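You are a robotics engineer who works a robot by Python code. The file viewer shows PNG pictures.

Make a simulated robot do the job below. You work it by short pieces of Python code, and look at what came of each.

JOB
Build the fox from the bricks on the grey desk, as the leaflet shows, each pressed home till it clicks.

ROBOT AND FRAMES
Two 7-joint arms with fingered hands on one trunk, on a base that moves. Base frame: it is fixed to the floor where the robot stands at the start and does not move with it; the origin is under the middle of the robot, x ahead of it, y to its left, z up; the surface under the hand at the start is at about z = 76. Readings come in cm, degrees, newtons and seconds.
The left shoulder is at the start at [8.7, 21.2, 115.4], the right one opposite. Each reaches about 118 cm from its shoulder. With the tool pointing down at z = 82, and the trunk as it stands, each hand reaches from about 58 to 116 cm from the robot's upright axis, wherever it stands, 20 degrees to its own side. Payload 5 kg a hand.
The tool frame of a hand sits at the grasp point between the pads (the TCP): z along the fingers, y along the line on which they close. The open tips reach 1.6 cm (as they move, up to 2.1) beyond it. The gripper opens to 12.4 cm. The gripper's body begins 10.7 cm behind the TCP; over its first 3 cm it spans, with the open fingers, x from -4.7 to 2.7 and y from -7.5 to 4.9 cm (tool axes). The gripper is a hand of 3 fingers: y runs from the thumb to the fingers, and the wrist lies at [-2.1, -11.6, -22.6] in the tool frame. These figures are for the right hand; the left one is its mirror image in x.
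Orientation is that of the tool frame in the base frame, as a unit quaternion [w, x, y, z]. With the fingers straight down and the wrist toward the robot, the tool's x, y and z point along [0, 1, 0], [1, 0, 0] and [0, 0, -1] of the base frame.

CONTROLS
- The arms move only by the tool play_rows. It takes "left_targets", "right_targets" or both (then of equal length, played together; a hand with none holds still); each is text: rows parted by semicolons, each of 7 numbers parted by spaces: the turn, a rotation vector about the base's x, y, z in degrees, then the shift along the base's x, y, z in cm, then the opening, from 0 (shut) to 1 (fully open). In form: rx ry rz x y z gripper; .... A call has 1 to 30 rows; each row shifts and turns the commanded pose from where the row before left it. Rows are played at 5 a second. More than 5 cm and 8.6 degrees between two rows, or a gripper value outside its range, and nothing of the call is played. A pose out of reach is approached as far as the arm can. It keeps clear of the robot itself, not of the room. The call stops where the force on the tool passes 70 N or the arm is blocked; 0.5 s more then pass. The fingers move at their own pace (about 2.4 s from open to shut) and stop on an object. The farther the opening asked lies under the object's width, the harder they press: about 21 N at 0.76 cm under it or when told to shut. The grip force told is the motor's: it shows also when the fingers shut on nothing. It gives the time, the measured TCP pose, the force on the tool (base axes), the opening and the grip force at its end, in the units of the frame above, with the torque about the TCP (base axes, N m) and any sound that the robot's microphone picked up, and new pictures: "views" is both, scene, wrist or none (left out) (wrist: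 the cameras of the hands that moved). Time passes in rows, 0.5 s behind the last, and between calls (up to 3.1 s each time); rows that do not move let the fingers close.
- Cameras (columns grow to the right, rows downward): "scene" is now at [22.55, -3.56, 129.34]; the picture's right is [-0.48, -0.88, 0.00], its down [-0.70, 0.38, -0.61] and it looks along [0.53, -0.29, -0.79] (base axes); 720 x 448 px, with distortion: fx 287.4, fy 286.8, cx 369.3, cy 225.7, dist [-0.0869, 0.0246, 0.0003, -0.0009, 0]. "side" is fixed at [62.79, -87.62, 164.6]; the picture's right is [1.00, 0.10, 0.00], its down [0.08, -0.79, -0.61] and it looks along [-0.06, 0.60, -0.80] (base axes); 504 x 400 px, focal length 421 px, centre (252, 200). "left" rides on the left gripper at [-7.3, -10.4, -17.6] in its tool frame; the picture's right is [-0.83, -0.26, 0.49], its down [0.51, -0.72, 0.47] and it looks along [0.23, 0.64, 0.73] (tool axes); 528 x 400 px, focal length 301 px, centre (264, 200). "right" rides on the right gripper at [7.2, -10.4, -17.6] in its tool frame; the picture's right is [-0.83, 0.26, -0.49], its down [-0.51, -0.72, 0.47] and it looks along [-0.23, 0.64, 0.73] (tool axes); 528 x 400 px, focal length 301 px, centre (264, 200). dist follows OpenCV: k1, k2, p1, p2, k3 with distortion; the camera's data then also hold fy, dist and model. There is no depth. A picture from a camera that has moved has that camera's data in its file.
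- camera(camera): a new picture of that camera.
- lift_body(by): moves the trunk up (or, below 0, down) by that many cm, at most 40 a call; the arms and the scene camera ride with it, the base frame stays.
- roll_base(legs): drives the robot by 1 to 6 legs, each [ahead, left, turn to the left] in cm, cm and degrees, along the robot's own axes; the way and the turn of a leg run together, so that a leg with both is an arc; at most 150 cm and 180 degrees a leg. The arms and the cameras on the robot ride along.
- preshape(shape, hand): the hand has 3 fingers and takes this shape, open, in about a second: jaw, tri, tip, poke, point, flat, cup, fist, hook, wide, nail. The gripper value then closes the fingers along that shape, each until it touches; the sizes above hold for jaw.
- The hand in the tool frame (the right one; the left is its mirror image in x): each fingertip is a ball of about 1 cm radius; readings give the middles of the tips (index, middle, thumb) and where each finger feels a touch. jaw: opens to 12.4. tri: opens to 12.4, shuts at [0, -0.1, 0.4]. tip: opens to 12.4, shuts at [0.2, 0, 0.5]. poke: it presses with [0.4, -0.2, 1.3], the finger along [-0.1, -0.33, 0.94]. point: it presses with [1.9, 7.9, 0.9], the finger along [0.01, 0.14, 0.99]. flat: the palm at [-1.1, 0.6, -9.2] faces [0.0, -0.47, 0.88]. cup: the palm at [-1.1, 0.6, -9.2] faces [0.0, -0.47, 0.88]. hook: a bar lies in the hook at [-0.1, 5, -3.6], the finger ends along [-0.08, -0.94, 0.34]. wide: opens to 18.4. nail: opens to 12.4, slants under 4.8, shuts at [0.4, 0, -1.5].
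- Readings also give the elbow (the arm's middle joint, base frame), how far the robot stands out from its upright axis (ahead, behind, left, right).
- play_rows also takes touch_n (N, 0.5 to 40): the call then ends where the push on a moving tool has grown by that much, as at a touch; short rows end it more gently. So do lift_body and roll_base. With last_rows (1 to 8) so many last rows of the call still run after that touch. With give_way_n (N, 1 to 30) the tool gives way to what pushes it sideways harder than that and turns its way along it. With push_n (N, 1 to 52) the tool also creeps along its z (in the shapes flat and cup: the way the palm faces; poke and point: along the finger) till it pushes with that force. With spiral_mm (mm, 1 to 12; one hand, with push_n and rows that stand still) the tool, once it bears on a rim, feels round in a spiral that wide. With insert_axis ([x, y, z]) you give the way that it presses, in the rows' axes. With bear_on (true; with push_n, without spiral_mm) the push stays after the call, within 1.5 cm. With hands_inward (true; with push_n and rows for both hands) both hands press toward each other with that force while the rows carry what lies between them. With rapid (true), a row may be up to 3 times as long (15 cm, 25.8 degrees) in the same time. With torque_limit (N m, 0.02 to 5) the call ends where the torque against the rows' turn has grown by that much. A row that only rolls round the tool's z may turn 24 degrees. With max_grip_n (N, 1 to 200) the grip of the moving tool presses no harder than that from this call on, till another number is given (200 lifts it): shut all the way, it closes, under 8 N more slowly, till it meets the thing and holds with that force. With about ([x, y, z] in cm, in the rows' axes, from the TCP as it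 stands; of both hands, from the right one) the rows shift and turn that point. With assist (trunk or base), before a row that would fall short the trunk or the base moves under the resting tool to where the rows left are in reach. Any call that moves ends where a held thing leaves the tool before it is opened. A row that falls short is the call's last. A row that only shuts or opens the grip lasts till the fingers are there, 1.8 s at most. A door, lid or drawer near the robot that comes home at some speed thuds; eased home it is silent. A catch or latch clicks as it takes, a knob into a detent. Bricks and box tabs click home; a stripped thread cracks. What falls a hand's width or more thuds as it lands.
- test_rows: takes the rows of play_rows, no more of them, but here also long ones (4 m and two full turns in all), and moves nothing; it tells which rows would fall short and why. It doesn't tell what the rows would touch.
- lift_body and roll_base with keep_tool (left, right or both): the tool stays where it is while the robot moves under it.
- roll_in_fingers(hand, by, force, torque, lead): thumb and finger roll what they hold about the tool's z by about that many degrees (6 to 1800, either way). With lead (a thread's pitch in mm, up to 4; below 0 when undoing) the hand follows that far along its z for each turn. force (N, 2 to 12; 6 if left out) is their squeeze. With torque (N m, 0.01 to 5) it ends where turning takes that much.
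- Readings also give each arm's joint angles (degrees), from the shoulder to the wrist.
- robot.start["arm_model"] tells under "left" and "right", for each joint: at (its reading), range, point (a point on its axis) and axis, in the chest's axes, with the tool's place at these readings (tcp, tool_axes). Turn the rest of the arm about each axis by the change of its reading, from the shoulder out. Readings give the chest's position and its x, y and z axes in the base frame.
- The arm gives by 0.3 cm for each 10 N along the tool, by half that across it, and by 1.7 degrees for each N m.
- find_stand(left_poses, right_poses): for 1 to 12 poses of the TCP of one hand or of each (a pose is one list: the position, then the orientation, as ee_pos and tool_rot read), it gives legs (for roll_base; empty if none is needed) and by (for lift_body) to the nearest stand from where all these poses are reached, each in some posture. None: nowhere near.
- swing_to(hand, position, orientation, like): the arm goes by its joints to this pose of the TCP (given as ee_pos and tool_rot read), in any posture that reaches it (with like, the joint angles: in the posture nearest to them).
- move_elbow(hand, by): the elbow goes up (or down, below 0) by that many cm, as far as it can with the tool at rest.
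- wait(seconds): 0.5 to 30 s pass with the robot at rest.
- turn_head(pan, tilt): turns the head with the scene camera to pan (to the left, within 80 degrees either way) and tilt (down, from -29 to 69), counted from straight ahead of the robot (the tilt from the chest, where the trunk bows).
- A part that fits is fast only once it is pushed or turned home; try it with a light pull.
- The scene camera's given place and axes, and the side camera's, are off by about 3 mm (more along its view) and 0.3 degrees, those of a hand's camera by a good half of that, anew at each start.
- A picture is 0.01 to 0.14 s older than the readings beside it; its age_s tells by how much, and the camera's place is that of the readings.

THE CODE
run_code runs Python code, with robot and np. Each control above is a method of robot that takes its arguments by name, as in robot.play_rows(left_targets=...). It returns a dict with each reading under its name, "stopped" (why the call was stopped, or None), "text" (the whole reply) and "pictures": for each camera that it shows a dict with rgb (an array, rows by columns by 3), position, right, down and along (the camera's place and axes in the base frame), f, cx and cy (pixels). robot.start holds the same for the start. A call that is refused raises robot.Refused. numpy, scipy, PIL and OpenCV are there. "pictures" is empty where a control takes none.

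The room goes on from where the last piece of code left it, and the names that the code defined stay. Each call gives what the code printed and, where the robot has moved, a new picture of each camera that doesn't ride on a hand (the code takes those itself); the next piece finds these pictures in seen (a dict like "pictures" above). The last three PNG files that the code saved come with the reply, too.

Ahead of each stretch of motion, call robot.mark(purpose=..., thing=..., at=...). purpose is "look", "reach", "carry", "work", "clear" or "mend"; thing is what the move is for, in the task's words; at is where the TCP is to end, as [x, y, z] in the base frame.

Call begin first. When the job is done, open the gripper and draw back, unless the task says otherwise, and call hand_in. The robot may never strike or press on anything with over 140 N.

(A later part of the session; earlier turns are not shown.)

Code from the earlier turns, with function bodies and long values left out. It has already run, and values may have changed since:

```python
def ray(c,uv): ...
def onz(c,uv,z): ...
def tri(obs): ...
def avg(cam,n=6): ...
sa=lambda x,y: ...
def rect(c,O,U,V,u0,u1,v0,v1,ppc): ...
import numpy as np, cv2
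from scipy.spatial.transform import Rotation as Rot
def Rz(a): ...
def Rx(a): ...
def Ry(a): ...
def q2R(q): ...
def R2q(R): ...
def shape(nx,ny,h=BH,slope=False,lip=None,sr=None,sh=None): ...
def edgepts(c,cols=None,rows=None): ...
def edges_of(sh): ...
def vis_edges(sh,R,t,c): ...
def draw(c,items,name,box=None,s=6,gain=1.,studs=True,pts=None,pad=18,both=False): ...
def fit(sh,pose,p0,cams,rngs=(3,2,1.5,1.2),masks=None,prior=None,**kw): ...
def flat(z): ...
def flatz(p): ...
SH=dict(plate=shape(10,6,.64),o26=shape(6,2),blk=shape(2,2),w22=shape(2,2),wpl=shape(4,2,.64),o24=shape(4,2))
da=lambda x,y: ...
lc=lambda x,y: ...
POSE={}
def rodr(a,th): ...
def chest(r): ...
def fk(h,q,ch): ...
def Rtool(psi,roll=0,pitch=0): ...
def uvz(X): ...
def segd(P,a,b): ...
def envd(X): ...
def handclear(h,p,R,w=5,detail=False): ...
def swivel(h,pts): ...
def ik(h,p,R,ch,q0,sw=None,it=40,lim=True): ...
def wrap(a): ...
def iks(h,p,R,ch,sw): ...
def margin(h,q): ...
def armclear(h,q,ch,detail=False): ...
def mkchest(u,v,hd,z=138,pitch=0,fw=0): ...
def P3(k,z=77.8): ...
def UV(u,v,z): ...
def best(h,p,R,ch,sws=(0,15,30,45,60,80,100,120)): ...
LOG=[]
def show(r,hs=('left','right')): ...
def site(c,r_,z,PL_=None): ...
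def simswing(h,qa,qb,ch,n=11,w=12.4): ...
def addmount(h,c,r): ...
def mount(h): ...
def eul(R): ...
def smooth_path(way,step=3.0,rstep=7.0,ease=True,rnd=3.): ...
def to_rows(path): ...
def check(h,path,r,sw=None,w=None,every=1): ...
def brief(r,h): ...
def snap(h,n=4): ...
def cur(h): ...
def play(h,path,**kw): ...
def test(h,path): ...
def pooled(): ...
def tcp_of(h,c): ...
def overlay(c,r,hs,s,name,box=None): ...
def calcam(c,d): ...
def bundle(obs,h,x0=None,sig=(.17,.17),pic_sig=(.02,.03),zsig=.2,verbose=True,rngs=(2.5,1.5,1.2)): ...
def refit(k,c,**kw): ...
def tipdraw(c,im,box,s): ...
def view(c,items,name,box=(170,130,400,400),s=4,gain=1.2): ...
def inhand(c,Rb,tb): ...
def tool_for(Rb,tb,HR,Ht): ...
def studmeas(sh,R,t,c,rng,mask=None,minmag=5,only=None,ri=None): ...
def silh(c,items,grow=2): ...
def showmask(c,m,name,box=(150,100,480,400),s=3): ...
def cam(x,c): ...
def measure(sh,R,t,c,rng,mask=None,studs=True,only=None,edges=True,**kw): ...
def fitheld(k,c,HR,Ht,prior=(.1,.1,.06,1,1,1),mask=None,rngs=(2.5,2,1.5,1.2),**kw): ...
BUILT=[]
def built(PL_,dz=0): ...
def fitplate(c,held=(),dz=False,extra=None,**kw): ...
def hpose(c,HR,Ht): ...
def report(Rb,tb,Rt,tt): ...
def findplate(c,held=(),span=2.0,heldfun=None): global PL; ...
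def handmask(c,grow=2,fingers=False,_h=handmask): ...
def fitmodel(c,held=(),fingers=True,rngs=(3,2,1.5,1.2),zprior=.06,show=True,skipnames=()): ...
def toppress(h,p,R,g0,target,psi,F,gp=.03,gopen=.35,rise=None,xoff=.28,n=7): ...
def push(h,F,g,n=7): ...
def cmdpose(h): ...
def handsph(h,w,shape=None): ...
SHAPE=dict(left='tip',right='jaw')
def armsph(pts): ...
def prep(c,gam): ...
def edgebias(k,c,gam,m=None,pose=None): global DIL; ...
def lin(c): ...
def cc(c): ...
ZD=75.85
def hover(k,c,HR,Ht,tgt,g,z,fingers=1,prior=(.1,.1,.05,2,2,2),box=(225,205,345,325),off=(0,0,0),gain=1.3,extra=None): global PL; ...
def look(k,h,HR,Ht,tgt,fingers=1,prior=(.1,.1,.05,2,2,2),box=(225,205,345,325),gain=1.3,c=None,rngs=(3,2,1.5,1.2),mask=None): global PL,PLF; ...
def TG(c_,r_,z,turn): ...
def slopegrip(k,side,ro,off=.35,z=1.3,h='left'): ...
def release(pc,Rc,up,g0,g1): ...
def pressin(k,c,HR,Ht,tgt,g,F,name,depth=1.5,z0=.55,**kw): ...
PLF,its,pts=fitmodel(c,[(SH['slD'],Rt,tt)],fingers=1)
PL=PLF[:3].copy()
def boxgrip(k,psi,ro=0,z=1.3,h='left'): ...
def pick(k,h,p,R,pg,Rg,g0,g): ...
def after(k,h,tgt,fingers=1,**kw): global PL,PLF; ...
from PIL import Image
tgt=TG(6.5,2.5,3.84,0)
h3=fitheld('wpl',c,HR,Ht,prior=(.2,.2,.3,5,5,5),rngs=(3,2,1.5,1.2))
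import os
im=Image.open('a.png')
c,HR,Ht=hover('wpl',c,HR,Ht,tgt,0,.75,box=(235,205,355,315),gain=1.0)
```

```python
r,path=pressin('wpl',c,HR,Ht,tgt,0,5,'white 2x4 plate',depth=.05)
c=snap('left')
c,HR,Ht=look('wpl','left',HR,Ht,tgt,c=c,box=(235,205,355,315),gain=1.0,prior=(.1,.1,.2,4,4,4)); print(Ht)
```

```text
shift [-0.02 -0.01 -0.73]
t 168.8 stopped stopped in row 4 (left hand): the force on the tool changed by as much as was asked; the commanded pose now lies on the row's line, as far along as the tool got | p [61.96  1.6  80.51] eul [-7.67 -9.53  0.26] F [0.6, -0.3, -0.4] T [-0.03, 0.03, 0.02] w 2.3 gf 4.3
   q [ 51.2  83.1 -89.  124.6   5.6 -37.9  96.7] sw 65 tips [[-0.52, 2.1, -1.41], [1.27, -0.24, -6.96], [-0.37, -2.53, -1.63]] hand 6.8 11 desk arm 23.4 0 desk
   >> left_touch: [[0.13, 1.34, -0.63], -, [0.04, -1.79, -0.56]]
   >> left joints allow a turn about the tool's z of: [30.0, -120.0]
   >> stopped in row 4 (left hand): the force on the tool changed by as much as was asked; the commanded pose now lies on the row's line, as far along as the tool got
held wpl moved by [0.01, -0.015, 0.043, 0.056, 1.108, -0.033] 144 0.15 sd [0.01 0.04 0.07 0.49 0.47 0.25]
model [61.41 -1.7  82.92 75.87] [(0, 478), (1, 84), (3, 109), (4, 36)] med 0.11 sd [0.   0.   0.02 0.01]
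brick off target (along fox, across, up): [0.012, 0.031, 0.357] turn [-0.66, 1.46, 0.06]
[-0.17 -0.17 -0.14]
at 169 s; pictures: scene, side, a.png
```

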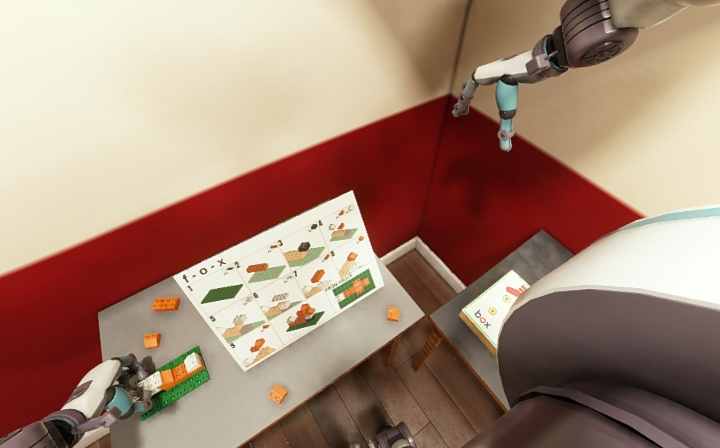

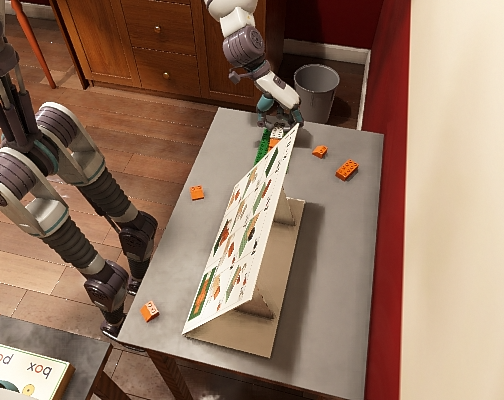

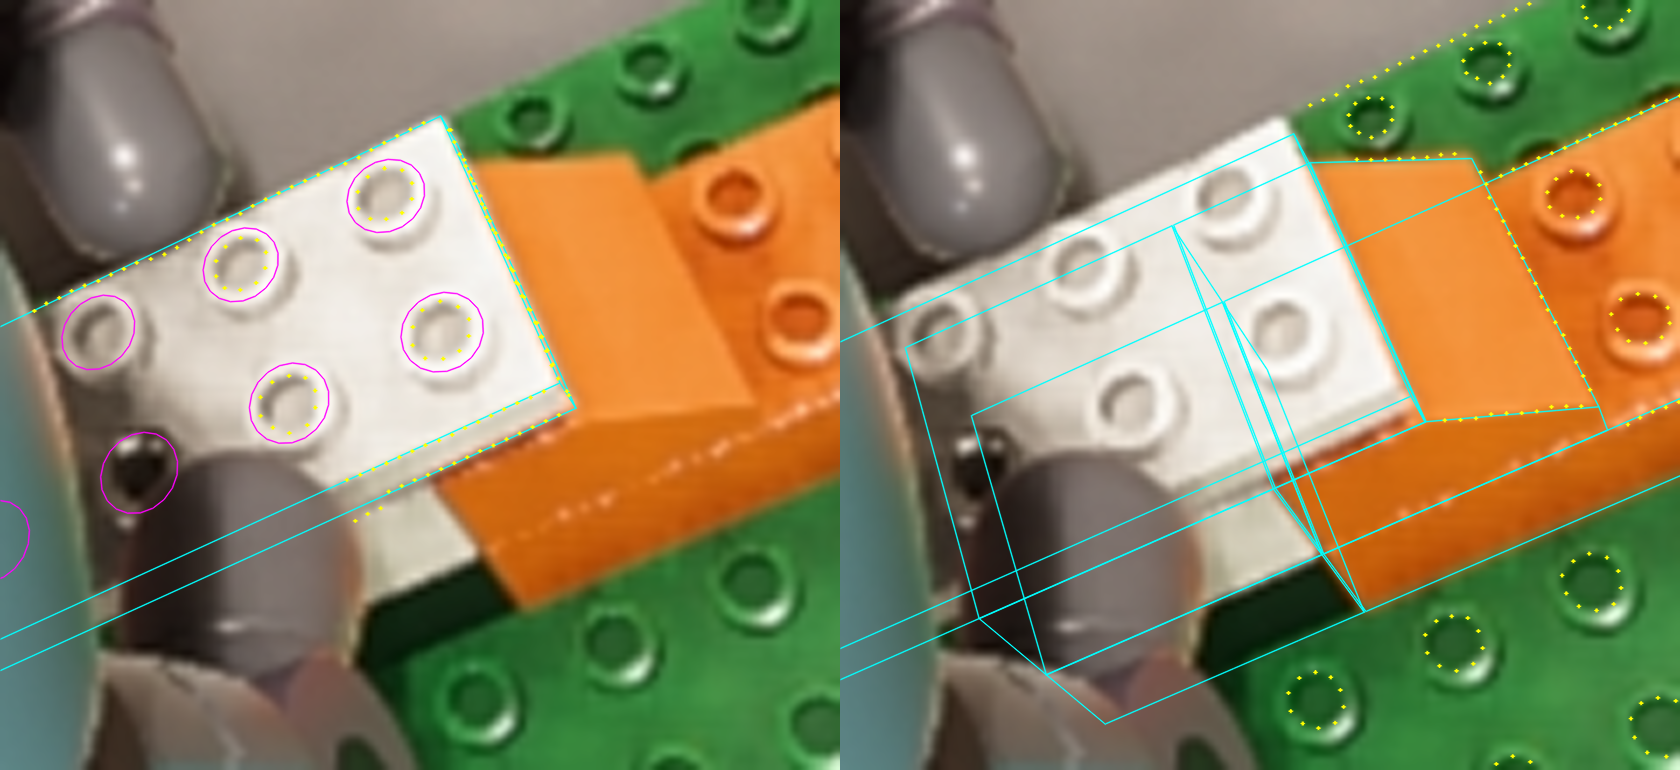

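```python
p,R=tcp_of('left',c); psi=PL[2]-90
Rt,tt=tgt(PLF); top=site(6.05,2.5,PLF[3]+.64+3.84+.36+1.0,PLF); print(top,p)
Rp=Rtool(psi,0); pt=top+[0,0,1.6]+.25*Rp[:,0]; print(pt)
robot.mark(purpose='work',thing='white 2x4 plate',at=(pt-[0,0,.36]).round(1).tolist())
up=np.r_[pt[:2]*.6+p[:2]*.4,pt[2]+.9]
path=[(p,R,0),(p,R,.33)]+smooth_path([(p,R,.33),(p+[0,0,1.3],R,.33),(up,Rp,.36)],step=1.2,rstep=4,rnd=1.)[1:]
r=play('left',path,max_grip_n=200)
c=snap('left')
c,HR_,Ht_=look('wpl','left',*inhand(c,Rt,tt+[0,0,.36]),tgt,c=c,box=(235,195,355,305),gain=1.0,prior=(.15,.15,.05,1,1,3))
```

```text
[61.72  0.76 81.71] [61.97  1.61 80.53]
[61.75  1.   83.31]
t 171.3 stopped None | p [61.93  1.29 84.19] eul [-6.97  0.49  0.03] F [-0.1, -0.6, 0.3] T [0.0, 0.03, -0.01] w 4.51 gf 0.2
   q [ 53.8  82.3 -87.3 131.   10.6 -53.9  88.3] sw 71 tips [[-0.45, 3.25, -1.47], [1.24, -0.4, -5.65], [-0.3, -3.29, -1.71]] hand 10.4 11 desk arm 25.7 0 leaflet
   >> left joints allow a turn about the tool's z of: [40.0, -100.0]
held wpl moved by [0.073, 0.088, -0.008, -0.237, 1.104, 0.156] 134 0.14 sd [0.01 0.02 0.04 0.42 0.58 0.3 ]
model [61.38 -1.63 83.01 75.85] [(0, 463), (1, 81), (2, 3), (3, 98), (4, 35)] med 0.12 sd [0.   0.   0.03 0.01]
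brick off target (along fox, across, up): [-0.011, 0.032, 0.364] turn [-0.24, 1.1, 0.07]
at 171 s; pictures: scene, side, a.png
```

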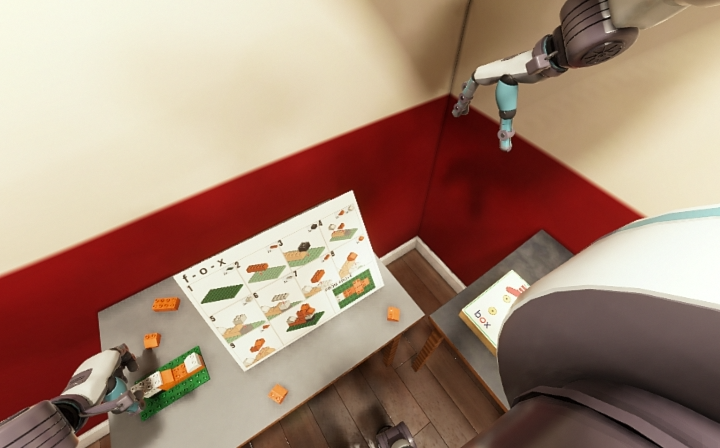

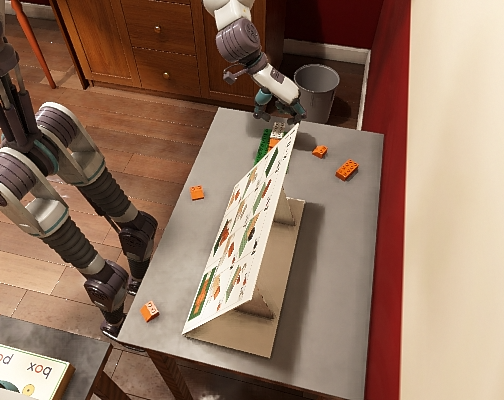

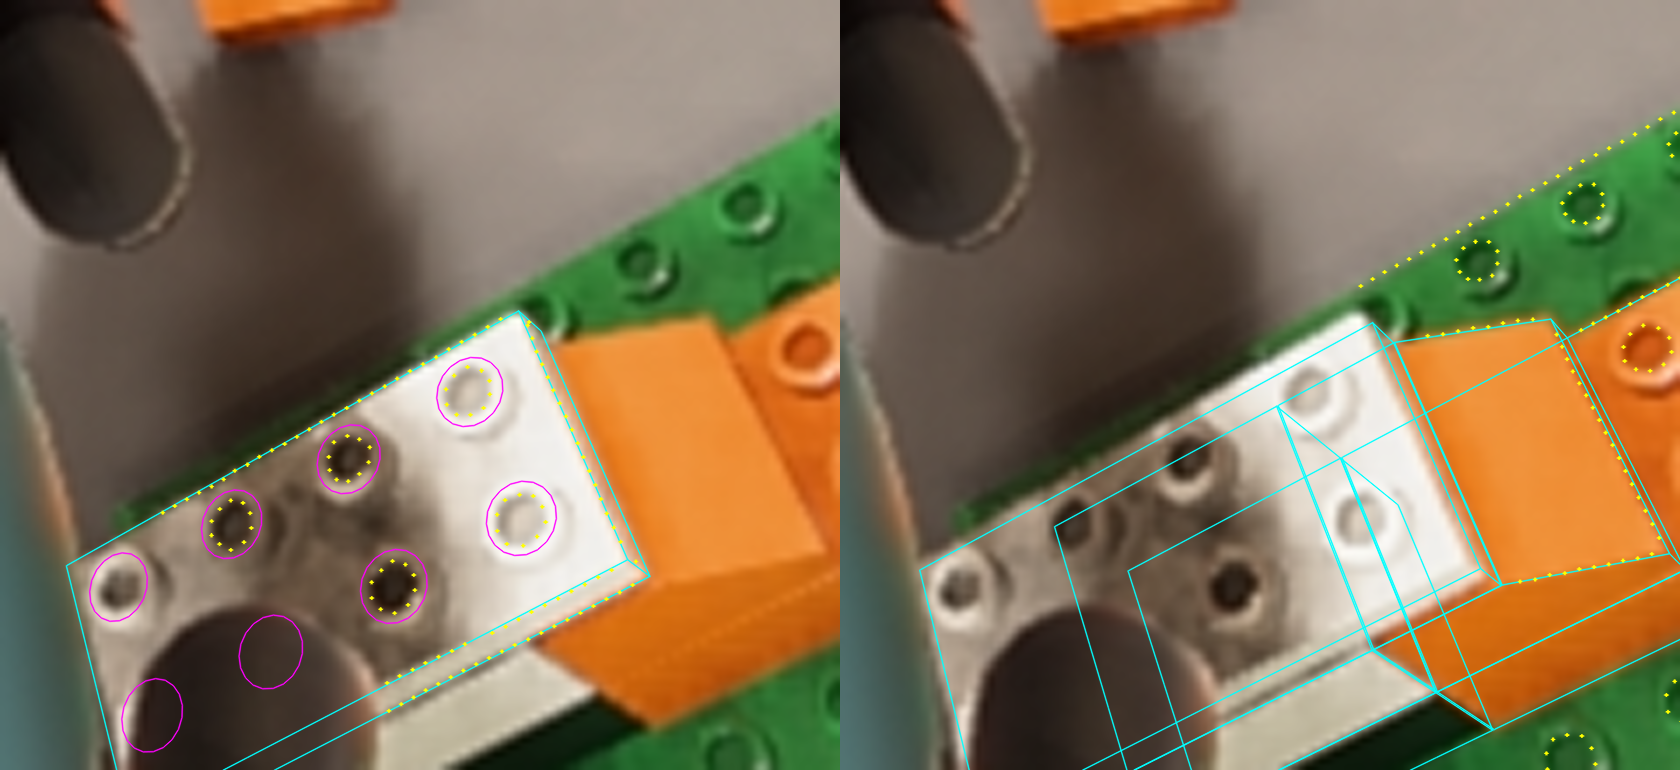

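```python
r=robot.preshape(shape='tip',hand='left'); brief(r,'left'); SHAPE['left']='tip'
p,R=tcp_of('left',c)
top=site(6.05,2.5,PLF[3]+.64+3.84+.36+1.0,PLF); pt=top+[0,0,1.55]+.25*Rp[:,0]
path=[(p,R,1),(p,R,.02),(pt*.5+p*.5+[0,0,.2],Rp,.02),(pt+[0,0,.45],Rp,.02),(pt+[0,0,.3],Rp,.02)]
r=play('left',path)
c=snap('left'); p,R=tcp_of('left',c)
PLF,its,pts=fitmodel(c,[(SH['wpl'],*tgt(PLF))],fingers=True); PL=PLF[:3].copy()
tips=np.array(c['read']['left_fingertips'])@R.T+p
print(((tips-site(6,2.5,PLF[3]+.64+3.84+1.36,PLF))@Rz(PL[2])))
Rt,tt=tgt(PLF); view(c,[(SH['wpl'],Rt,tt+[0,0,.36])],'a.png',box=(225,195,355,315),s=7,gain=1.)
```

```text
t 172.2 stopped None | p [61.76  1.28 84.21] eul [-6.97  0.49  0.03] F [-0.3, 0.4, -0.1] T [0.01, 0.0, 0.0] w 11.12 gf 0.2
   q [ 53.8  82.3 -87.3 131.1  10.6 -54.   88.3] sw 71 tips [[-0.01, 6.8, 0.35], [1.24, -0.4, -5.65], [-0.09, -7.08, 0.35]] hand 10.5 11 desk arm 25.6 0 leaflet
t 177.5 stopped None | p [61.85  0.94 83.53] eul [-6.97 -0.32 -0.02] F [0.0, -0.3, 0.1] T [0.01, 0.01, 0.01] w 0.24 gf 0.1
   q [ 53.1  81.8 -87.4 130.3   9.6 -53.1  89.3] sw 70 tips [[-0.3, 1.28, 0.41], [1.24, -0.4, -5.65], [0.02, -1.2, 0.39]] hand 9.8 11 desk arm 25.4 0 leaflet
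   >> left joints allow a turn about the tool's z of: [40.0, -100.0]
model [61.45 -1.69 82.81 75.91] [(0, 529), (1, 83), (2, 3), (3, 101), (4, 35), (5, 1)] med 0.11 sd [0.   0.   0.03 0.01]
[[ 0.02 -1.33  1.4 ]
 [ 1.58  0.36  7.45]
 [ 0.33  1.15  1.42]]
at 178 s; pictures: scene, side, a.png
```

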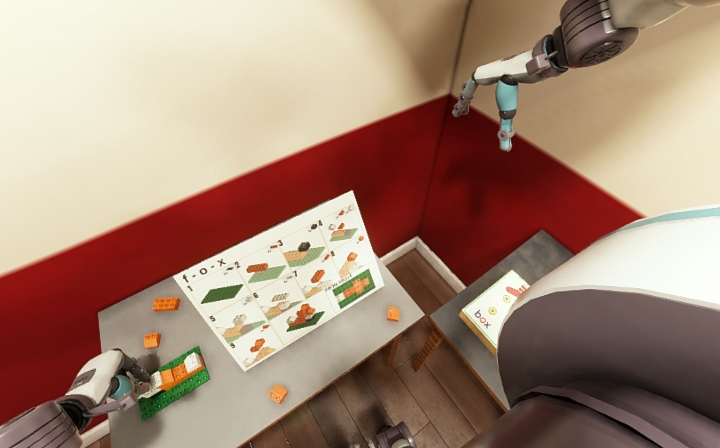

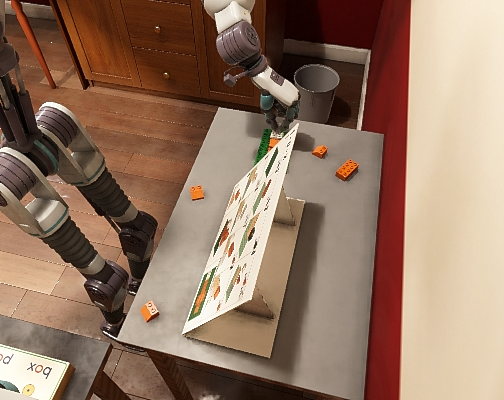

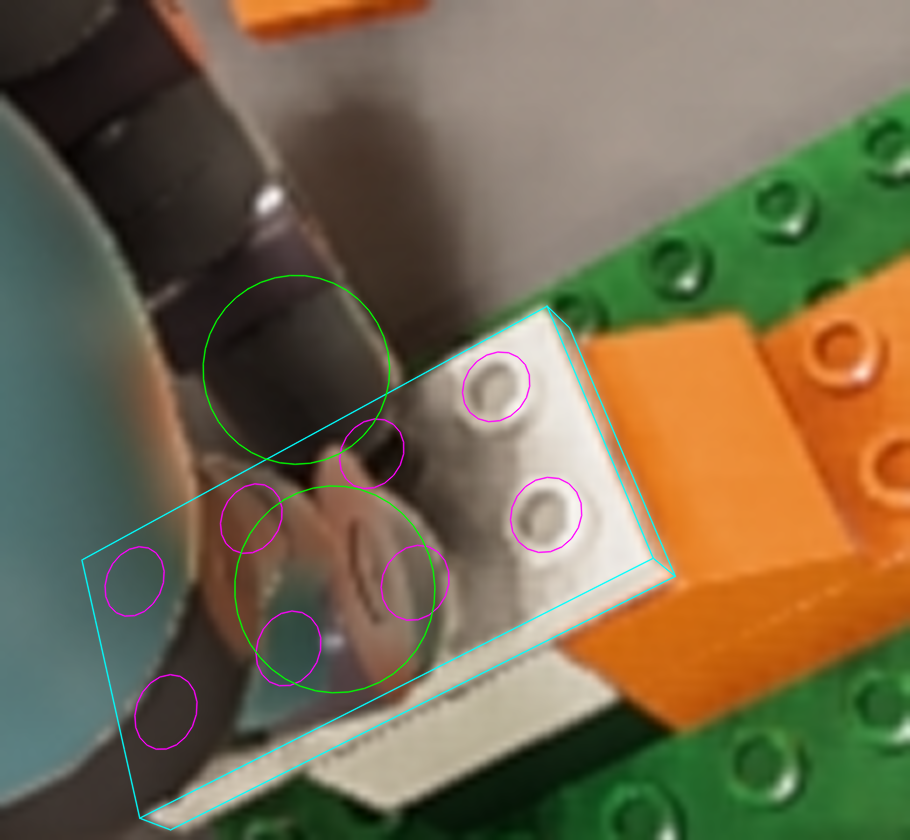

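```python
d=Rz(PL[2])@np.array([-.1,.09,-.12])
rows=['0 0 0 %.3f %.3f %.3f 0.02'%tuple(d)]+['0 0 0 0 0 0 0.02']*7
r=robot.play_rows(left_targets='; '.join(rows),push_n=32); brief(r,'left'); print(r['text'][-600:])
c=after('wpl','left',tgt,fingers=True,box=(235,205,355,315),gain=1.0)
```

```text
t 179.5 stopped None | p [62.    0.86 82.87] eul [-6.81 -0.28 -0.67] F [-0.3, 3.8, 32.1] T [0.0, -0.09, 0.04] w 0.33 gf 0.1
   q [ 52.2  81.1 -87.2 129.6   8.  -53.   90.4] sw 70 tips [[-0.27, 1.18, 0.49], [1.24, -0.4, -5.65], [0.02, -1.2, 0.39]] hand 9.2 11 desk arm 25.3 0 leaflet
   >> left_mean force: [0.53, 3.78, 26.59]
   >> left_touch: [[-0.34, 1.04, 1.47], -, [0.06, -1.33, 1.34]]
   >> right_mean force: [-0.13, -0.1, -0.01]
   >> left joints allow a turn about the tool's z of: [40.0, -100.0]
   >> heard: click
ght_width: 12.38
right_grasp_force: 0.1
right_shape: jaw
right_fingertips: [[0.94, 7.12, 0.39], [-1.64, 7.22, 0.49], [0.02, -7.15, 0.19]]
right_joint angles: [7.4, 144.0, -33.1, 128.6, 59.7, -1.3, 73.0]
right_elbow: [5.41, -75.0, 173.5]
left joints allow a turn about the tool's z of: [40.0, -100.0]
trunk travel left (down, up): [-54.5, 1.8]
robot x, y, heading: [10.57, -23.94, -14.3]
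stands out: [57.0, 26.0, 75.9, 62.3]
chest position: [10.48, -23.67, 136.56]
chest axes: [[0.9515, -0.2405, -0.1916], [0.2452, 0.9695, 0.0009], [0.1856, -0.0478, 0.9815]]
head pan, tilt: [-28.5, 52.6]
heard: click
held wpl moved by [0.029, 0.095, 0.069, 0.521, -4.101, 1.887] 125 0.23 sd [0.02 0.05 0.1  0.74 0.69 0.32]
model [61.47 -1.64 82.99 75.8 ] [(0, 536), (1, 81), (2, 3), (3, 102), (4, 37), (5, 3)] med 0.12 sd [0.   0.   0.03 0.01]
brick off target (along fox, across, up): [0.075, 0.102, 0.191] turn [0.52, -4.1, 1.89]
at 180 s; pictures: scene, side, a.png
```

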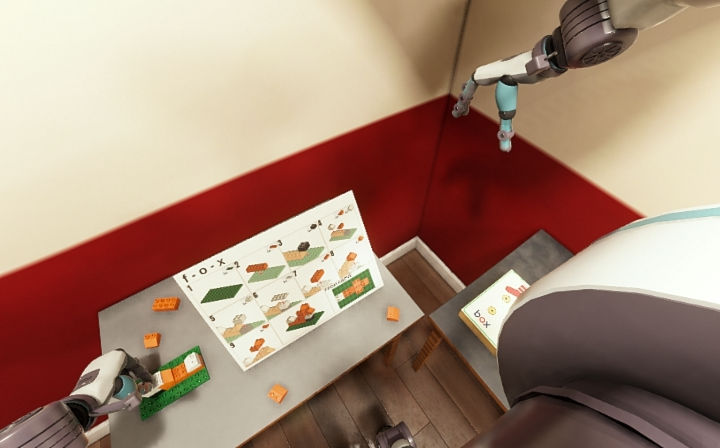

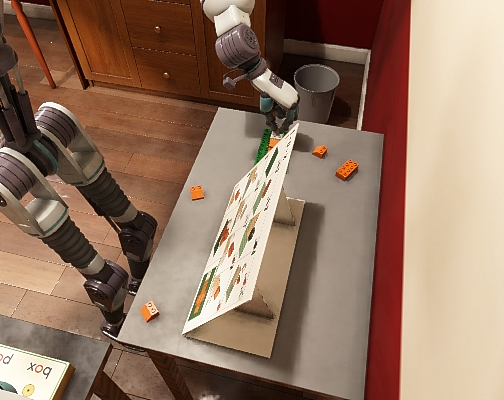

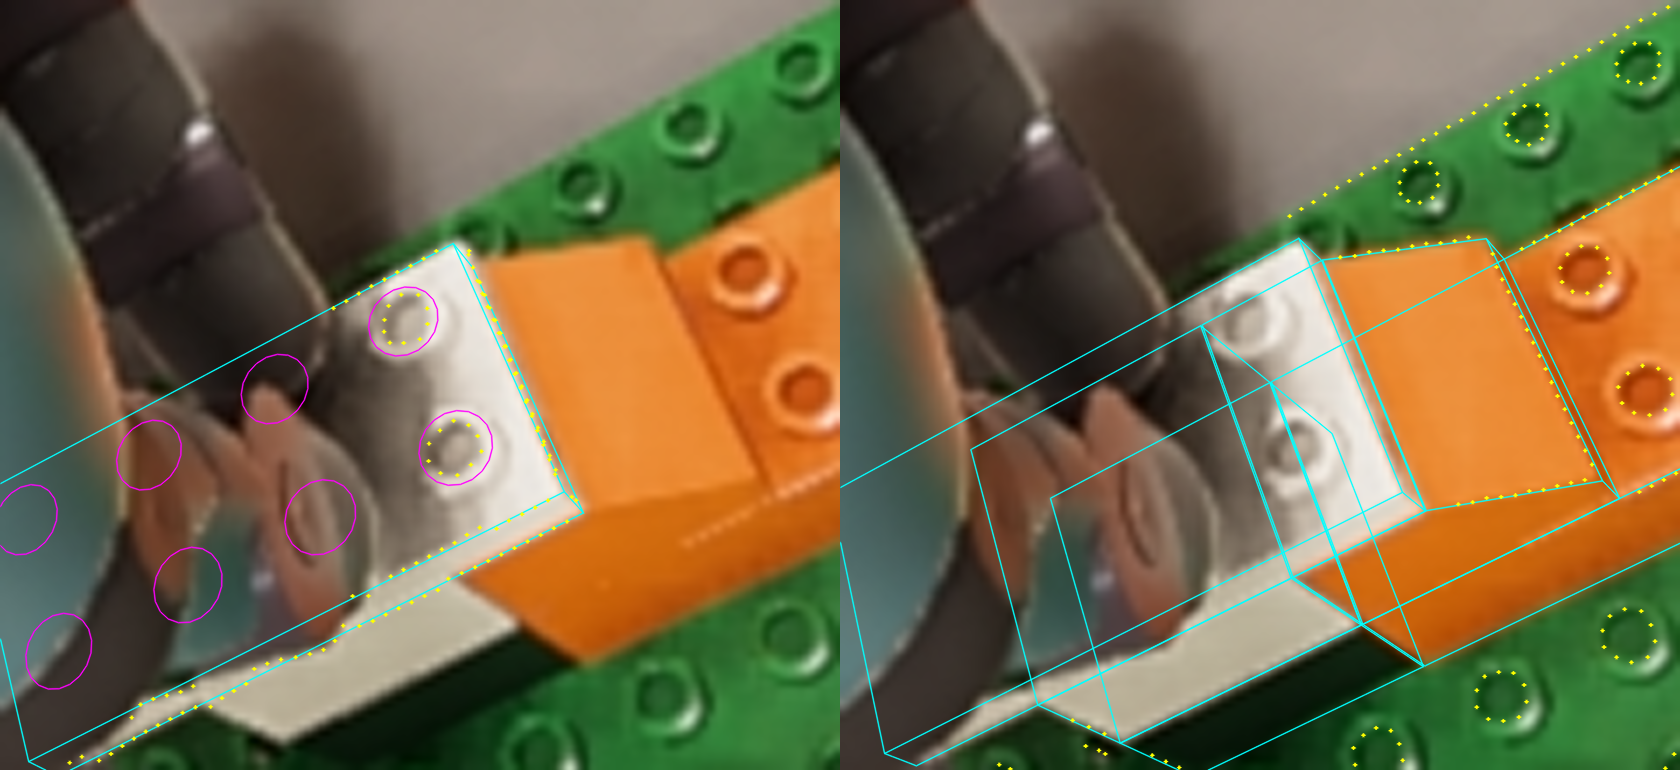

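```python
BUILT.append(('wpl',6.5,2.5,3.84,0))
print(BUILT, POSE)
```

```text
[('o26', 2.5, 2.5, 0, 0), ('blk', 6.5, 2.5, 0, 0), ('wsl', 0.5, 2.5, 1.92, 0), ('slD', 4.5, 2.5, 1.92, 180), ('w22', 6.5, 2.5, 1.92, -90), ('wpl', 6.5, 2.5, 3.84, 0)] {'o26': array([ 73.31, -48.67,  43.3 ]), 'blk': array([ 72.43, -59.6 ,   0.  ]), 'wpl': array([ 73.8 , -12.84,  49.28]), 'wsl': array([ 82.42, -26.1 , 136.6 ]), 'slA': array([ 41.71, -20.19, -69.45]), 'slB': array([  37.14,  -53.64, -139.62]), 'slC': array([ 74.19,  -1.27, 149.81]), 'slD': array([ 87.63,   3.31, -52.14]), 'o24': array([81.76, -7.93, 52.86]), 'w22': array([ 46.9 ,  -0.61, -16.55]), 'plate': array([61.38, -2.6 , 82.83])}
at 180 s; pictures: none, as the robot has not moved
```

```python
r=LOG[-1]
print([k for k in r.keys()])
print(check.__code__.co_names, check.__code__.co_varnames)
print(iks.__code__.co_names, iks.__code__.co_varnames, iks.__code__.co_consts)
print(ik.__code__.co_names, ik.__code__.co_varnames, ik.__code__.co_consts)
print({k:(v['range'] ) for k,v in enumerate(robot.start['arm_model']['left']['joints'])} if 'joints' in robot.start['arm_model']['left'] else robot.start['arm_model']['left'])
```

```text
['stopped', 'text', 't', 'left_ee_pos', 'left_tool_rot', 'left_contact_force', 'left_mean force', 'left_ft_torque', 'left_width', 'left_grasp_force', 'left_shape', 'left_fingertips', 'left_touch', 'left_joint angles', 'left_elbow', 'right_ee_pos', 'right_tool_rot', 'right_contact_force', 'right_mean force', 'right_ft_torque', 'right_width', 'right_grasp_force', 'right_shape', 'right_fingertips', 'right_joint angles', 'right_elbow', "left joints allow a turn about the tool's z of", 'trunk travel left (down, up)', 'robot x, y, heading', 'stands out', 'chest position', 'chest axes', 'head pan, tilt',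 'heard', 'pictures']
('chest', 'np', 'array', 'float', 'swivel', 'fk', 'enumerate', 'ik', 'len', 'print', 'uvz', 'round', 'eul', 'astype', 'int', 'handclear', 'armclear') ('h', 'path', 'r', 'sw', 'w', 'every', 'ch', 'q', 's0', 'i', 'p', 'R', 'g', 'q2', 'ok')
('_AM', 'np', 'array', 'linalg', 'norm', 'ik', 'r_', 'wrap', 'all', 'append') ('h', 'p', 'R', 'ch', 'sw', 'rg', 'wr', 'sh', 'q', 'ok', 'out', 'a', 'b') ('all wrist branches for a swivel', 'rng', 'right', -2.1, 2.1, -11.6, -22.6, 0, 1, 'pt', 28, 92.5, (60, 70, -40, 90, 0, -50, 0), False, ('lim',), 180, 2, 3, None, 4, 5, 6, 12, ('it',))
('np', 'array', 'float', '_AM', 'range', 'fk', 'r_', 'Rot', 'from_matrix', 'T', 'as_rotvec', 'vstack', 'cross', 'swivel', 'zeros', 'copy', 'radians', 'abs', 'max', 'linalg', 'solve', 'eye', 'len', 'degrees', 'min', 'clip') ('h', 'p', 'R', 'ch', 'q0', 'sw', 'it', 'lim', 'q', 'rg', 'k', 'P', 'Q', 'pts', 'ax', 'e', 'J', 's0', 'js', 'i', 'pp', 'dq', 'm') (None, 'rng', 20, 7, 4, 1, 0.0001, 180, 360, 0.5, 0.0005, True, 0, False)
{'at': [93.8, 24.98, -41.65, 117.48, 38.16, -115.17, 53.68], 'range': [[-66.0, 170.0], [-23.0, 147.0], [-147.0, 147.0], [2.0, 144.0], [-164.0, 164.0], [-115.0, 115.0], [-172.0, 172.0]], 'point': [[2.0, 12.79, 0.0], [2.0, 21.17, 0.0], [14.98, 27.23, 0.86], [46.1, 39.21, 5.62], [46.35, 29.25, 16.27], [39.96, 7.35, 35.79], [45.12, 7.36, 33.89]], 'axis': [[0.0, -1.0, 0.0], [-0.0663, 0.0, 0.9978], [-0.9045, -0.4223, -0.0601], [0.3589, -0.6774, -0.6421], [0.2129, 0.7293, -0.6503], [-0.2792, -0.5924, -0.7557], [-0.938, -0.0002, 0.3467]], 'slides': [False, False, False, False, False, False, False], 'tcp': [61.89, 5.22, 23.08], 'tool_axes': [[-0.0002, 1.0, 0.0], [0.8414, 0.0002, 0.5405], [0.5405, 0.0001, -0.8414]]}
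at 180 s; pictures: none, as the robot has not moved
```

```python
ch=chest(LOG[-1]); pm=site(5.5,2.5,ZD+.64+4.48+1.9,PL)
for psi in (-97,-60,-7,40,83):
  for sw in (-20,10,30,50,70,90,110):
    R_=Rtool(psi,0)
    o=iks('left',pm,R_,ch,sw)
    print(psi,sw,[ (np.round(q).astype(int).tolist(), round(armclear('left',q,ch),1)) for q in o])
```

```text
-97 -20 [([120, 14, 157, 110, 81, 53, -6], np.float64(19.2))]
-97 10 [([-54, 143, -7, 110, 54, 30, 8], np.float64(22.2)), ([-54, 143, -7, 110, -126, -30, -172], np.float64(22.2))]
-97 30 [([-54, 127, 5, 110, -168, -20, -138], np.float64(24.6)), ([-54, 127, 5, 110, 12, 20, 42], np.float64(24.6))]
-97 50 [([-62, 112, 25, 110, 140, -25, -94], np.float64(25.1)), ([-62, 112, 25, 110, -40, 25, 86], np.float64(25.1)), ([118, 68, -155, 110, 140, -25, -94], np.float64(25.1))]
-97 70 [([74, 78, -100, 110, 113, -38, -74], np.float64(25.7)), ([74, 78, -100, 110, -67, 38, 106], np.float64(25.7))]
-97 90 [([17, 71, -32, 110, 98, -55, -68], np.float64(25.6)), ([17, 71, -32, 110, -82, 55, 112], np.float64(25.5))]
-97 110 [([5, 56, -9, 110, 87, -72, -67], np.float64(22.9)), ([5, 56, -9, 110, -93, 72, 113], np.float64(22.9))]
-60 -20 [([120, 16, 158, 119, -66, -56, 175], np.float64(20.6))]
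-60 10 [([-53, 140, -9, 119, -69, -31, 161], np.float64(26.8)), ([-53, 140, -9, 119, 111, 31, -19], np.float64(26.8))]
-60 30 [([-51, 123, 1, 119, -60, -15, 141], np.float64(27.4)), ([-51, 123, 1, 119, 120, 15, -39], np.float64(27.4))]
-60 50 [([-57, 107, 18, 119, 31, -8, 40], np.float64(26.9)), ([-57, 107, 18, 119, -149, 8, -140], np.float64(26.9))]
-60 70 [([48, 83, -77, 119, 67, -22, -6], np.float64(26.3))]
-60 90 [([-5, 70, -14, 119, 69, -39, -19], np.float64(25.5)), ([-5, 70, -14, 119, -111, 39, 161], np.float64(25.5))]
-60 110 [([-9, 54, 1, 119, 66, -56, -28], np.float64(22.6)), ([-9, 54, 1, 119, -114, 56, 152], np.float64(22.5))]
-7 -20 []
-7 10 [([-58, 146, -4, 130, -11, -56, 161], np.float64(22.4))]
-7 30 [([-58, 129, 6, 130, -5, -53, 138], np.float64(23.2))]
-7 50 [([114, 68, -157, 130, 2, -53, 115], np.float64(23.9)), ([-66, 112, 23, 130, 2, -53, 115], np.float64(23.9))]
-7 70 [([62, 80, -98, 130, 9, -55, 91], np.float64(24.3))]
-7 90 [([0, 70, -27, 130, 14, -58, 69], np.float64(24.3)), ([180, 110, 153, 130, 14, -58, 69], np.float64(24.3))]
-7 110 [([-11, 54, -7, 130, 17, -63, 49], np.float64(22.1)), ([-11, 54, -7, 130, -163, 63, -131], np.float64(22.1))]
40 -20 []
40 10 []
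40 30 [([-63, 144, 13, 130, 33, -69, 171], np.float64(15.2)), ([-63, 144, 13, 130, -147, 69, -9], np.float64(15.2))]
40 50 [([109, 52, -152, 130, 30, -79, 155], np.float64(15.8)), ([-71, 128, 28, 130, 30, -79, 155], np.float64(15.8))]
40 70 [([86, 65, -122, 130, 25, -88, 138], np.float64(16.2)), ([86, 65, -122, 130, -155, 88, -42], np.float64(16.2))]
40 90 [([42, 67, -72, 130, 17, -95, 121], np.float64(16.4)), ([42, 67, -72, 130, -163, 95, -59], np.float64(16.4))]
40 110 [([12, 57, -35, 130, 8, -99, 102], np.float64(16.4))]
83 -20 []
83 10 []
83 30 [([-62, 152, 16, 121, 72, -64, -171], np.float64(7.6))]
83 50 [([110, 43, -148, 121, 65, -81, -178], np.float64(8.1)), ([-70, 137, 32, 121, 65, -81, -178], np.float64(8.1))]
83 70 [([91, 56, -123, 121, 56, -96, 174], np.float64(8.5)), ([91, 56, -123, 121, -124, 96, -6], np.float64(8.5))]
83 90 [([61, 60, -86, 121, 45, -110, 162], np.float64(8.7)), ([61, 60, -86, 121, -135, 110, -18], np.float64(8.7))]
83 110 [([32, 53, -51, 121, 29, -121, 146], np.float64(8.6)), ([32, 53, -51, 121, -151, 121, -34], np.float64(8.6))]
at 180 s; pictures: none, as the robot has not moved
```

```python
pc,Rc=cmdpose('left'); p,R=cur('left'); print(pc,p)
pg,Rg=boxgrip('o24',POSE['o24'][2]-90,0,1.5); print(pg,uvz(pg))
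way=[(p+[0,0,.3],Rc,.02),(p+[0,0,2.0]+(pg-p)*[.1,.1,0],Rc,.1),(pg+[0,0,5.5]-(pg-p)*[.15,.15,0],Rg,.38),(pg+[0,0,3.4],Rg,.38)]
path=[(pc,Rc,.02),(pc*.4+p*.6,Rc,.02)]+smooth_path(way,step=2.6,rstep=6,rnd=3)
print(len(path)); check('left',path,LOG[-1],every=2); test('left',path)
tgt=TG(5.5,2.5,4.48,-90)
HRn,Htn=Rg.T@Rz(POSE['o24'][2]),Rg.T@(np.r_[POSE['o24'][:2],ZD]-pg)
for turn in (90,-90):
    print(turn,eul(tool_for(*TG(5.5,2.5,4.48,turn)(PLF),HRn,Htn)[1]))
check('left',[(pg,Rg,.38)],LOG[-1])
```

```text
[61.88  0.91 81.47] [61.88  0.91 82.8 ]
[81.92 -7.8  77.77] [82.2   3.75 77.77]
15
0 [61.1  9.6 81.5] [-7. -0. -1.] g0.02 True [ 50  80 -86 128   7 -53  91] sw70 hand 7.8 11 desk arm 24.6 0 desk
2 [61.1  9.6 83.1] [-7. -0. -1.] g0.02 True [ 54  81 -89 130   8 -53  90] sw70 hand 9.4 11 desk arm 25.2 0 leaflet
4 [62.5  9.2 83.9] [-7. -0. -1.] g0.06 True [ 64  81 -98 129  10 -53  90] sw70 hand 10.2 11 desk arm 24.5 0 leaflet
6 [66.8  8.  84.5] [-14.  -0.  -1.] g0.16 True [  79   77 -109  125   16  -47   84] sw70 hand 10.7 11 desk arm 22.3 0 leaflet
8 [71.6  6.7 84. ] [-23.  -0.  -0.] g0.25 True [  84   73 -112  118   24  -38   72] sw70 hand 10.3 11 desk arm 20.2 0 leaflet
10 [76.5  5.3 83.5] [-32.  -0.  -0.] g0.33 True [  87   69 -112  110   35  -30   56] sw70 hand 8.9 16 wall arm 18.9 0 leaflet
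12 [80.8  4.1 82. ] [-37.  -0.  -0.] g0.38 True [  86   64 -111  102   45  -26   44] sw70 hand 4.6 16 wall arm 16.8 0 wall
14 [82.2  3.8 81.2] [-37.   0.   0.] g0.38 True [  86   62 -111   99   47  -25   43] sw70 hand 3.2 16 wall arm 15.4 0 wall
every row is in reach
left fingertips at the last pose, as now bent (base frame): [[82.5, -8.7, 80.8], [82.3, -6.6, 87.0], [80.9, -7.1, 81.0]]
90 [82.99  0.    0.  ]
-90 [-97.01   0.     0.  ]
0 [82.2  3.8 77.8] [-37.   0.   0.] g0.38 True [  81   60 -108   96   44  -23   44] sw70 hand 3.2 16 wall arm 15.4 0 wall
at 180 s; pictures: scene, side
```

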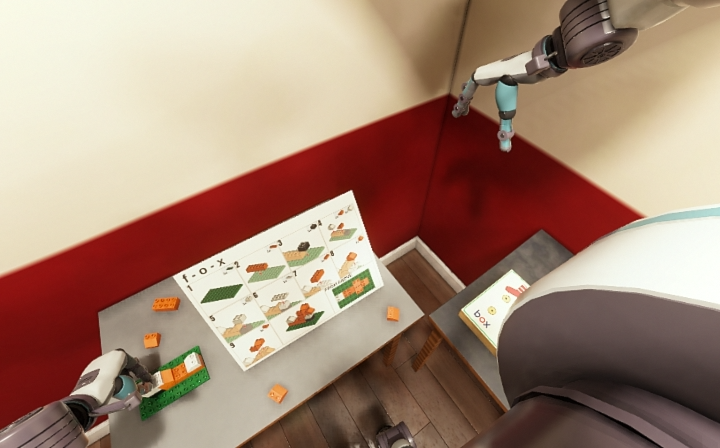

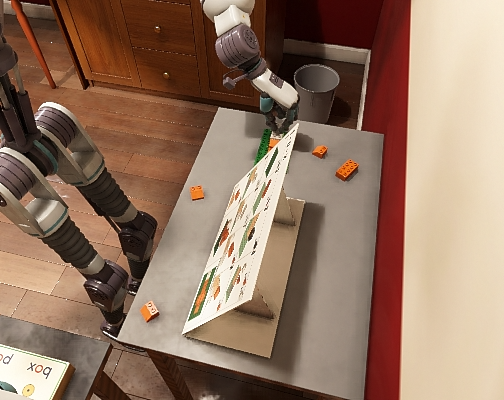

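```python
robot.mark(purpose='reach',thing='orange 2x4 brick',at=pg.round(1).tolist())
r=play('left',path)
c=snap('left'); p,R=tcp_of('left',c)
POSE['o24']=refit('o24',c,masks=[handmask(c,fingers=True)],rngs=(5,3,2,1.5,1.2))
view(c,[(SH['o24'],*flat(ZD)(POSE['o24']))],'a.png',box=(200,190,350,340),s=6,gain=1.1)
```

```text
t 182.8 stopped None | p [81.87 -7.87 81.3 ] eul [-37.54  -0.     0.77] F [0.0, -0.1, 0.2] T [0.0, 0.02, -0.01] w 4.46 gf 0.0
   q [ 69.6  63.3 -89.8  99.2  51.7 -31.7  30. ] sw 81 tips [[-0.1, 3.28, 0.55], [1.24, -0.4, -5.65], [0.09, -3.42, 0.35]] hand 3.1 16 wall arm 15.3 0 wall
   >> left joints allow a turn about the tool's z of: [10.0, -150.0]
o24 [81.72 -8.01 53.06] was [81.76 -7.93 52.86] 163 0.08 [0.01 0.   0.16]
at 183 s; pictures: scene, side, a.png
```

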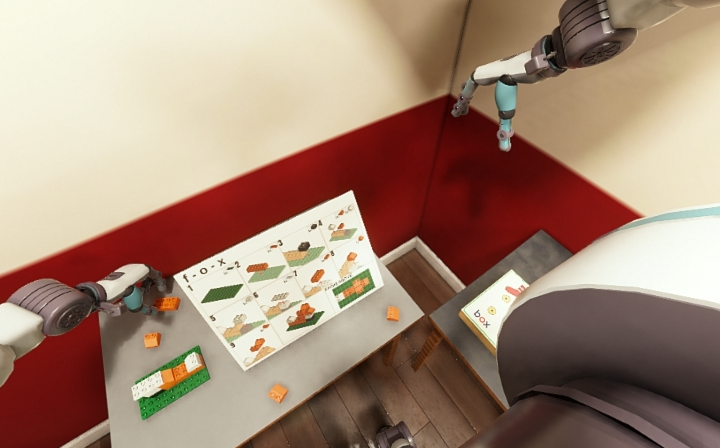

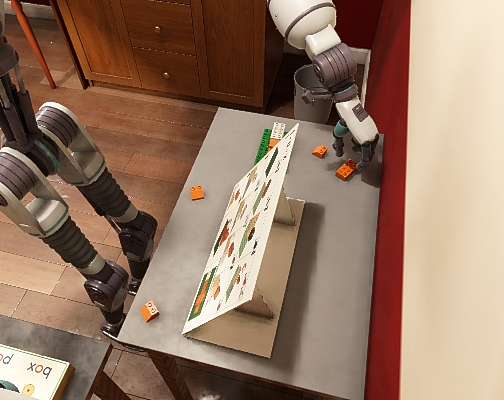

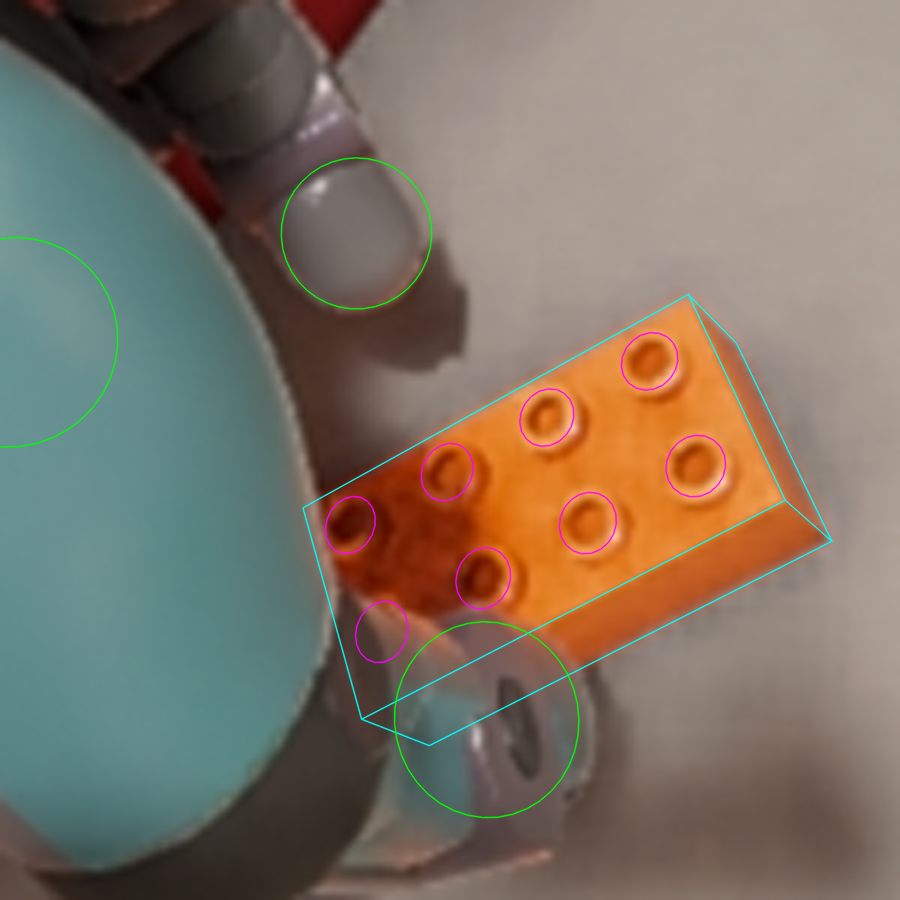

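```python
pg,Rg=boxgrip('o24',POSE['o24'][2]-90,0,1.47)
r,c,p,R,HR,Ht=pick('o24','left',p,R,pg,Rg,.38,.12)
```

```text
t 185.2 stopped None | p [82.13 -7.85 77.87] eul [-37.02   0.36  -0.05] F [0.2, 0.1, 0.2] T [0.0, 0.01, 0.01] w 2.71 gf 21.2
   q [ 67.8  61.6 -90.8  96.5  46.5 -28.5  33.9] sw 79 tips [[-0.26, 2.11, 0.5], [1.41, -0.52, -6.47], [-0.02, -2.43, 0.37]] hand 3.0 16 wall arm 15.5 0 wall
   >> left_touch: [[-0.28, 1.49, 0.41], -, [0.07, -1.71, 0.3]]
   >> left joints allow a turn about the tool's z of: [10.0, -160.0]
[81.99 -7.92 77.76] [81.88 -7.88 77.74] [-37.02   0.21  -0.08]
o24 [81.81 -8.06 49.85] was [81.72 -8.01 53.06] 154 0.11 [0.01 0.01 0.18]
[-0.23 -0.06  1.91]
held o24 moved by [-0.005, -0.006, -0.012, -0.107, 0.695, -0.299] 153 0.08 sd [0.01 0.02 0.04 0.26 0.25 0.2 ]
at 185 s; pictures: scene, side, b.png
```

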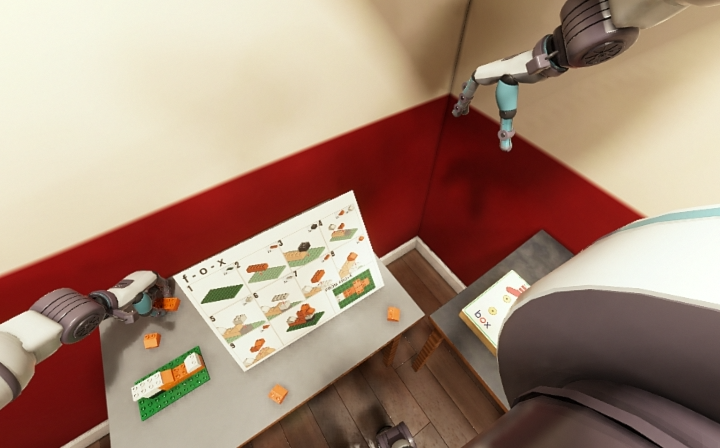

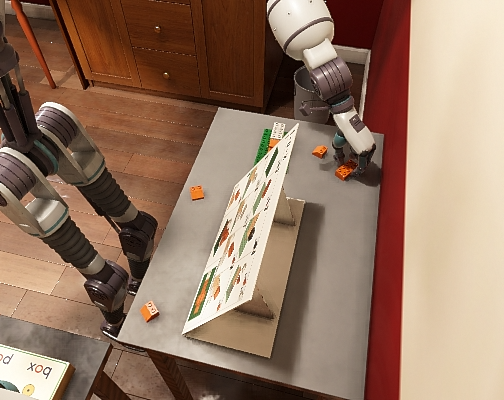

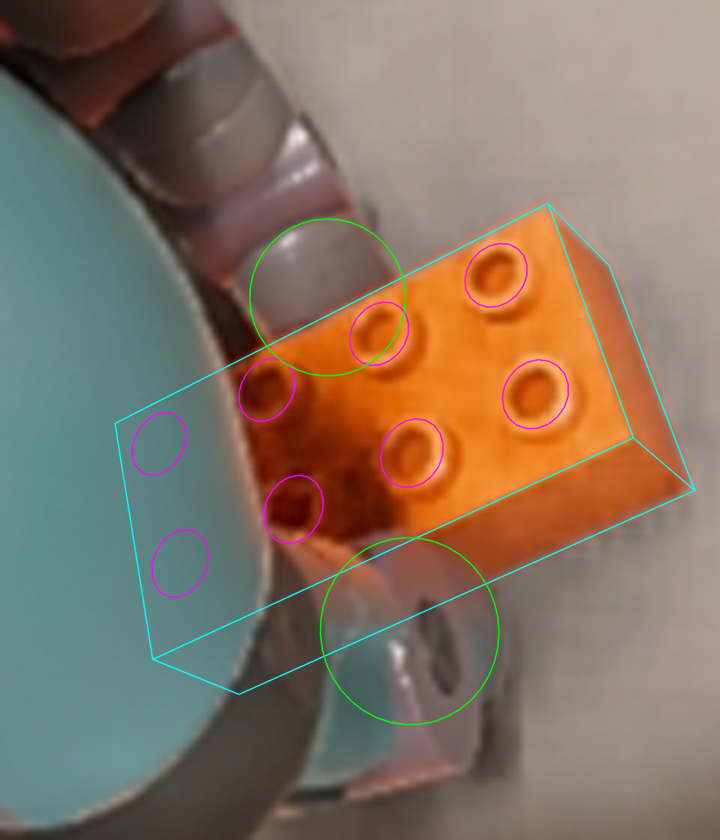

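```python
tgt=TG(5.5,2.5,4.48,-90)
Rt,tt=tgt(PLF); pF,RF=tool_for(Rt,tt,HR,Ht); print(pF,eul(RF))
def slerp(Ra,Rb,s): return Rot.from_rotvec(Rot.from_matrix(Rb@Ra.T).as_rotvec()*s).as_matrix()@Ra
way=[(p,R,.12),(np.r_[p[:2]+(pF-p)[:2]*.06,83.],slerp(R,RF,.1),.12),(np.r_[pF[:2]-(pF-p)[:2]*.2,pF[2]+3.6],slerp(R,RF,.95),.12),(pF+[0,0,2.0],RF,.12)]
path=smooth_path(way,step=2.2,rstep=5,rnd=3); print(len(path))
check('left',path,LOG[-1],every=2); test('left',path)
```

```text
[61.89 -0.13 82.83] [-93.89   0.21  -0.08]
19
0 [82.3  3.6 77.8] [-37.   0.  -0.] g0.12 True [ 68  62 -91  97  46 -29  34] sw79 hand 3.1 16 wall arm 15.6 0 wall
2 [82.   3.7 79.1] [-38.   0.  -0.] g0.12 True [ 69  63 -91  98  49 -29  31] sw79 hand 3.4 16 wall arm 15.7 0 wall
4 [80.8  4.  82.1] [-43.   0.  -0.] g0.12 True [ 71  65 -91 101  57 -29  21] sw79 hand 4.7 16 wall arm 16.3 0 wall
6 [78.2  4.6 83.6] [-51.   0.  -0.] g0.12 True [ 70  68 -89 104  69 -29   4] sw79 hand 7.4 16 wall arm 17.6 0 wall
8 [75.2  5.3 84.3] [-61.   0.  -0.] g0.12 True [ 67  71 -86 105  82 -30 -17] sw79 hand 10.5 11 desk arm 19.0 0 wall
10 [72.  6. 85.] [-71.   0.  -0.] g0.12 True [ 64  73 -82 107  93 -33 -35] sw79 hand 11.2 11 desk arm 20.3 0 wall
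12 [69.   6.8 85.7] [-80.   0.  -0.] g0.12 True [ 60  75 -79 108 100 -37 -49] sw79 hand 10.8 6 leaflet arm 21.5 0 wall
14 [65.8  7.5 86. ] [-89.   0.  -0.] g0.12 True [ 55  77 -73 110 105 -42 -60] sw79 hand 10.6 6 leaflet arm 23.0 0 wall
16 [62.5  8.2 85.3] [-93.   0.  -0.] g0.12 True [ 43  79 -63 112 105 -44 -65] sw79 hand 11.0 10 leaflet arm 25.3 0 wall
18 [61.3  8.5 84.8] [-94.   0.  -0.] g0.12 True [ 37  79 -57 113 104 -45 -66] sw79 hand 11.1 11 desk arm 26.4 0 wall
every row is in reach
left fingertips at the last pose, as now bent (base frame): [[61.5, -2.1, 84.3], [63.2, 0.4, 91.2], [62.1, 2.3, 84.5]]
at 185 s; pictures: scene, side
```

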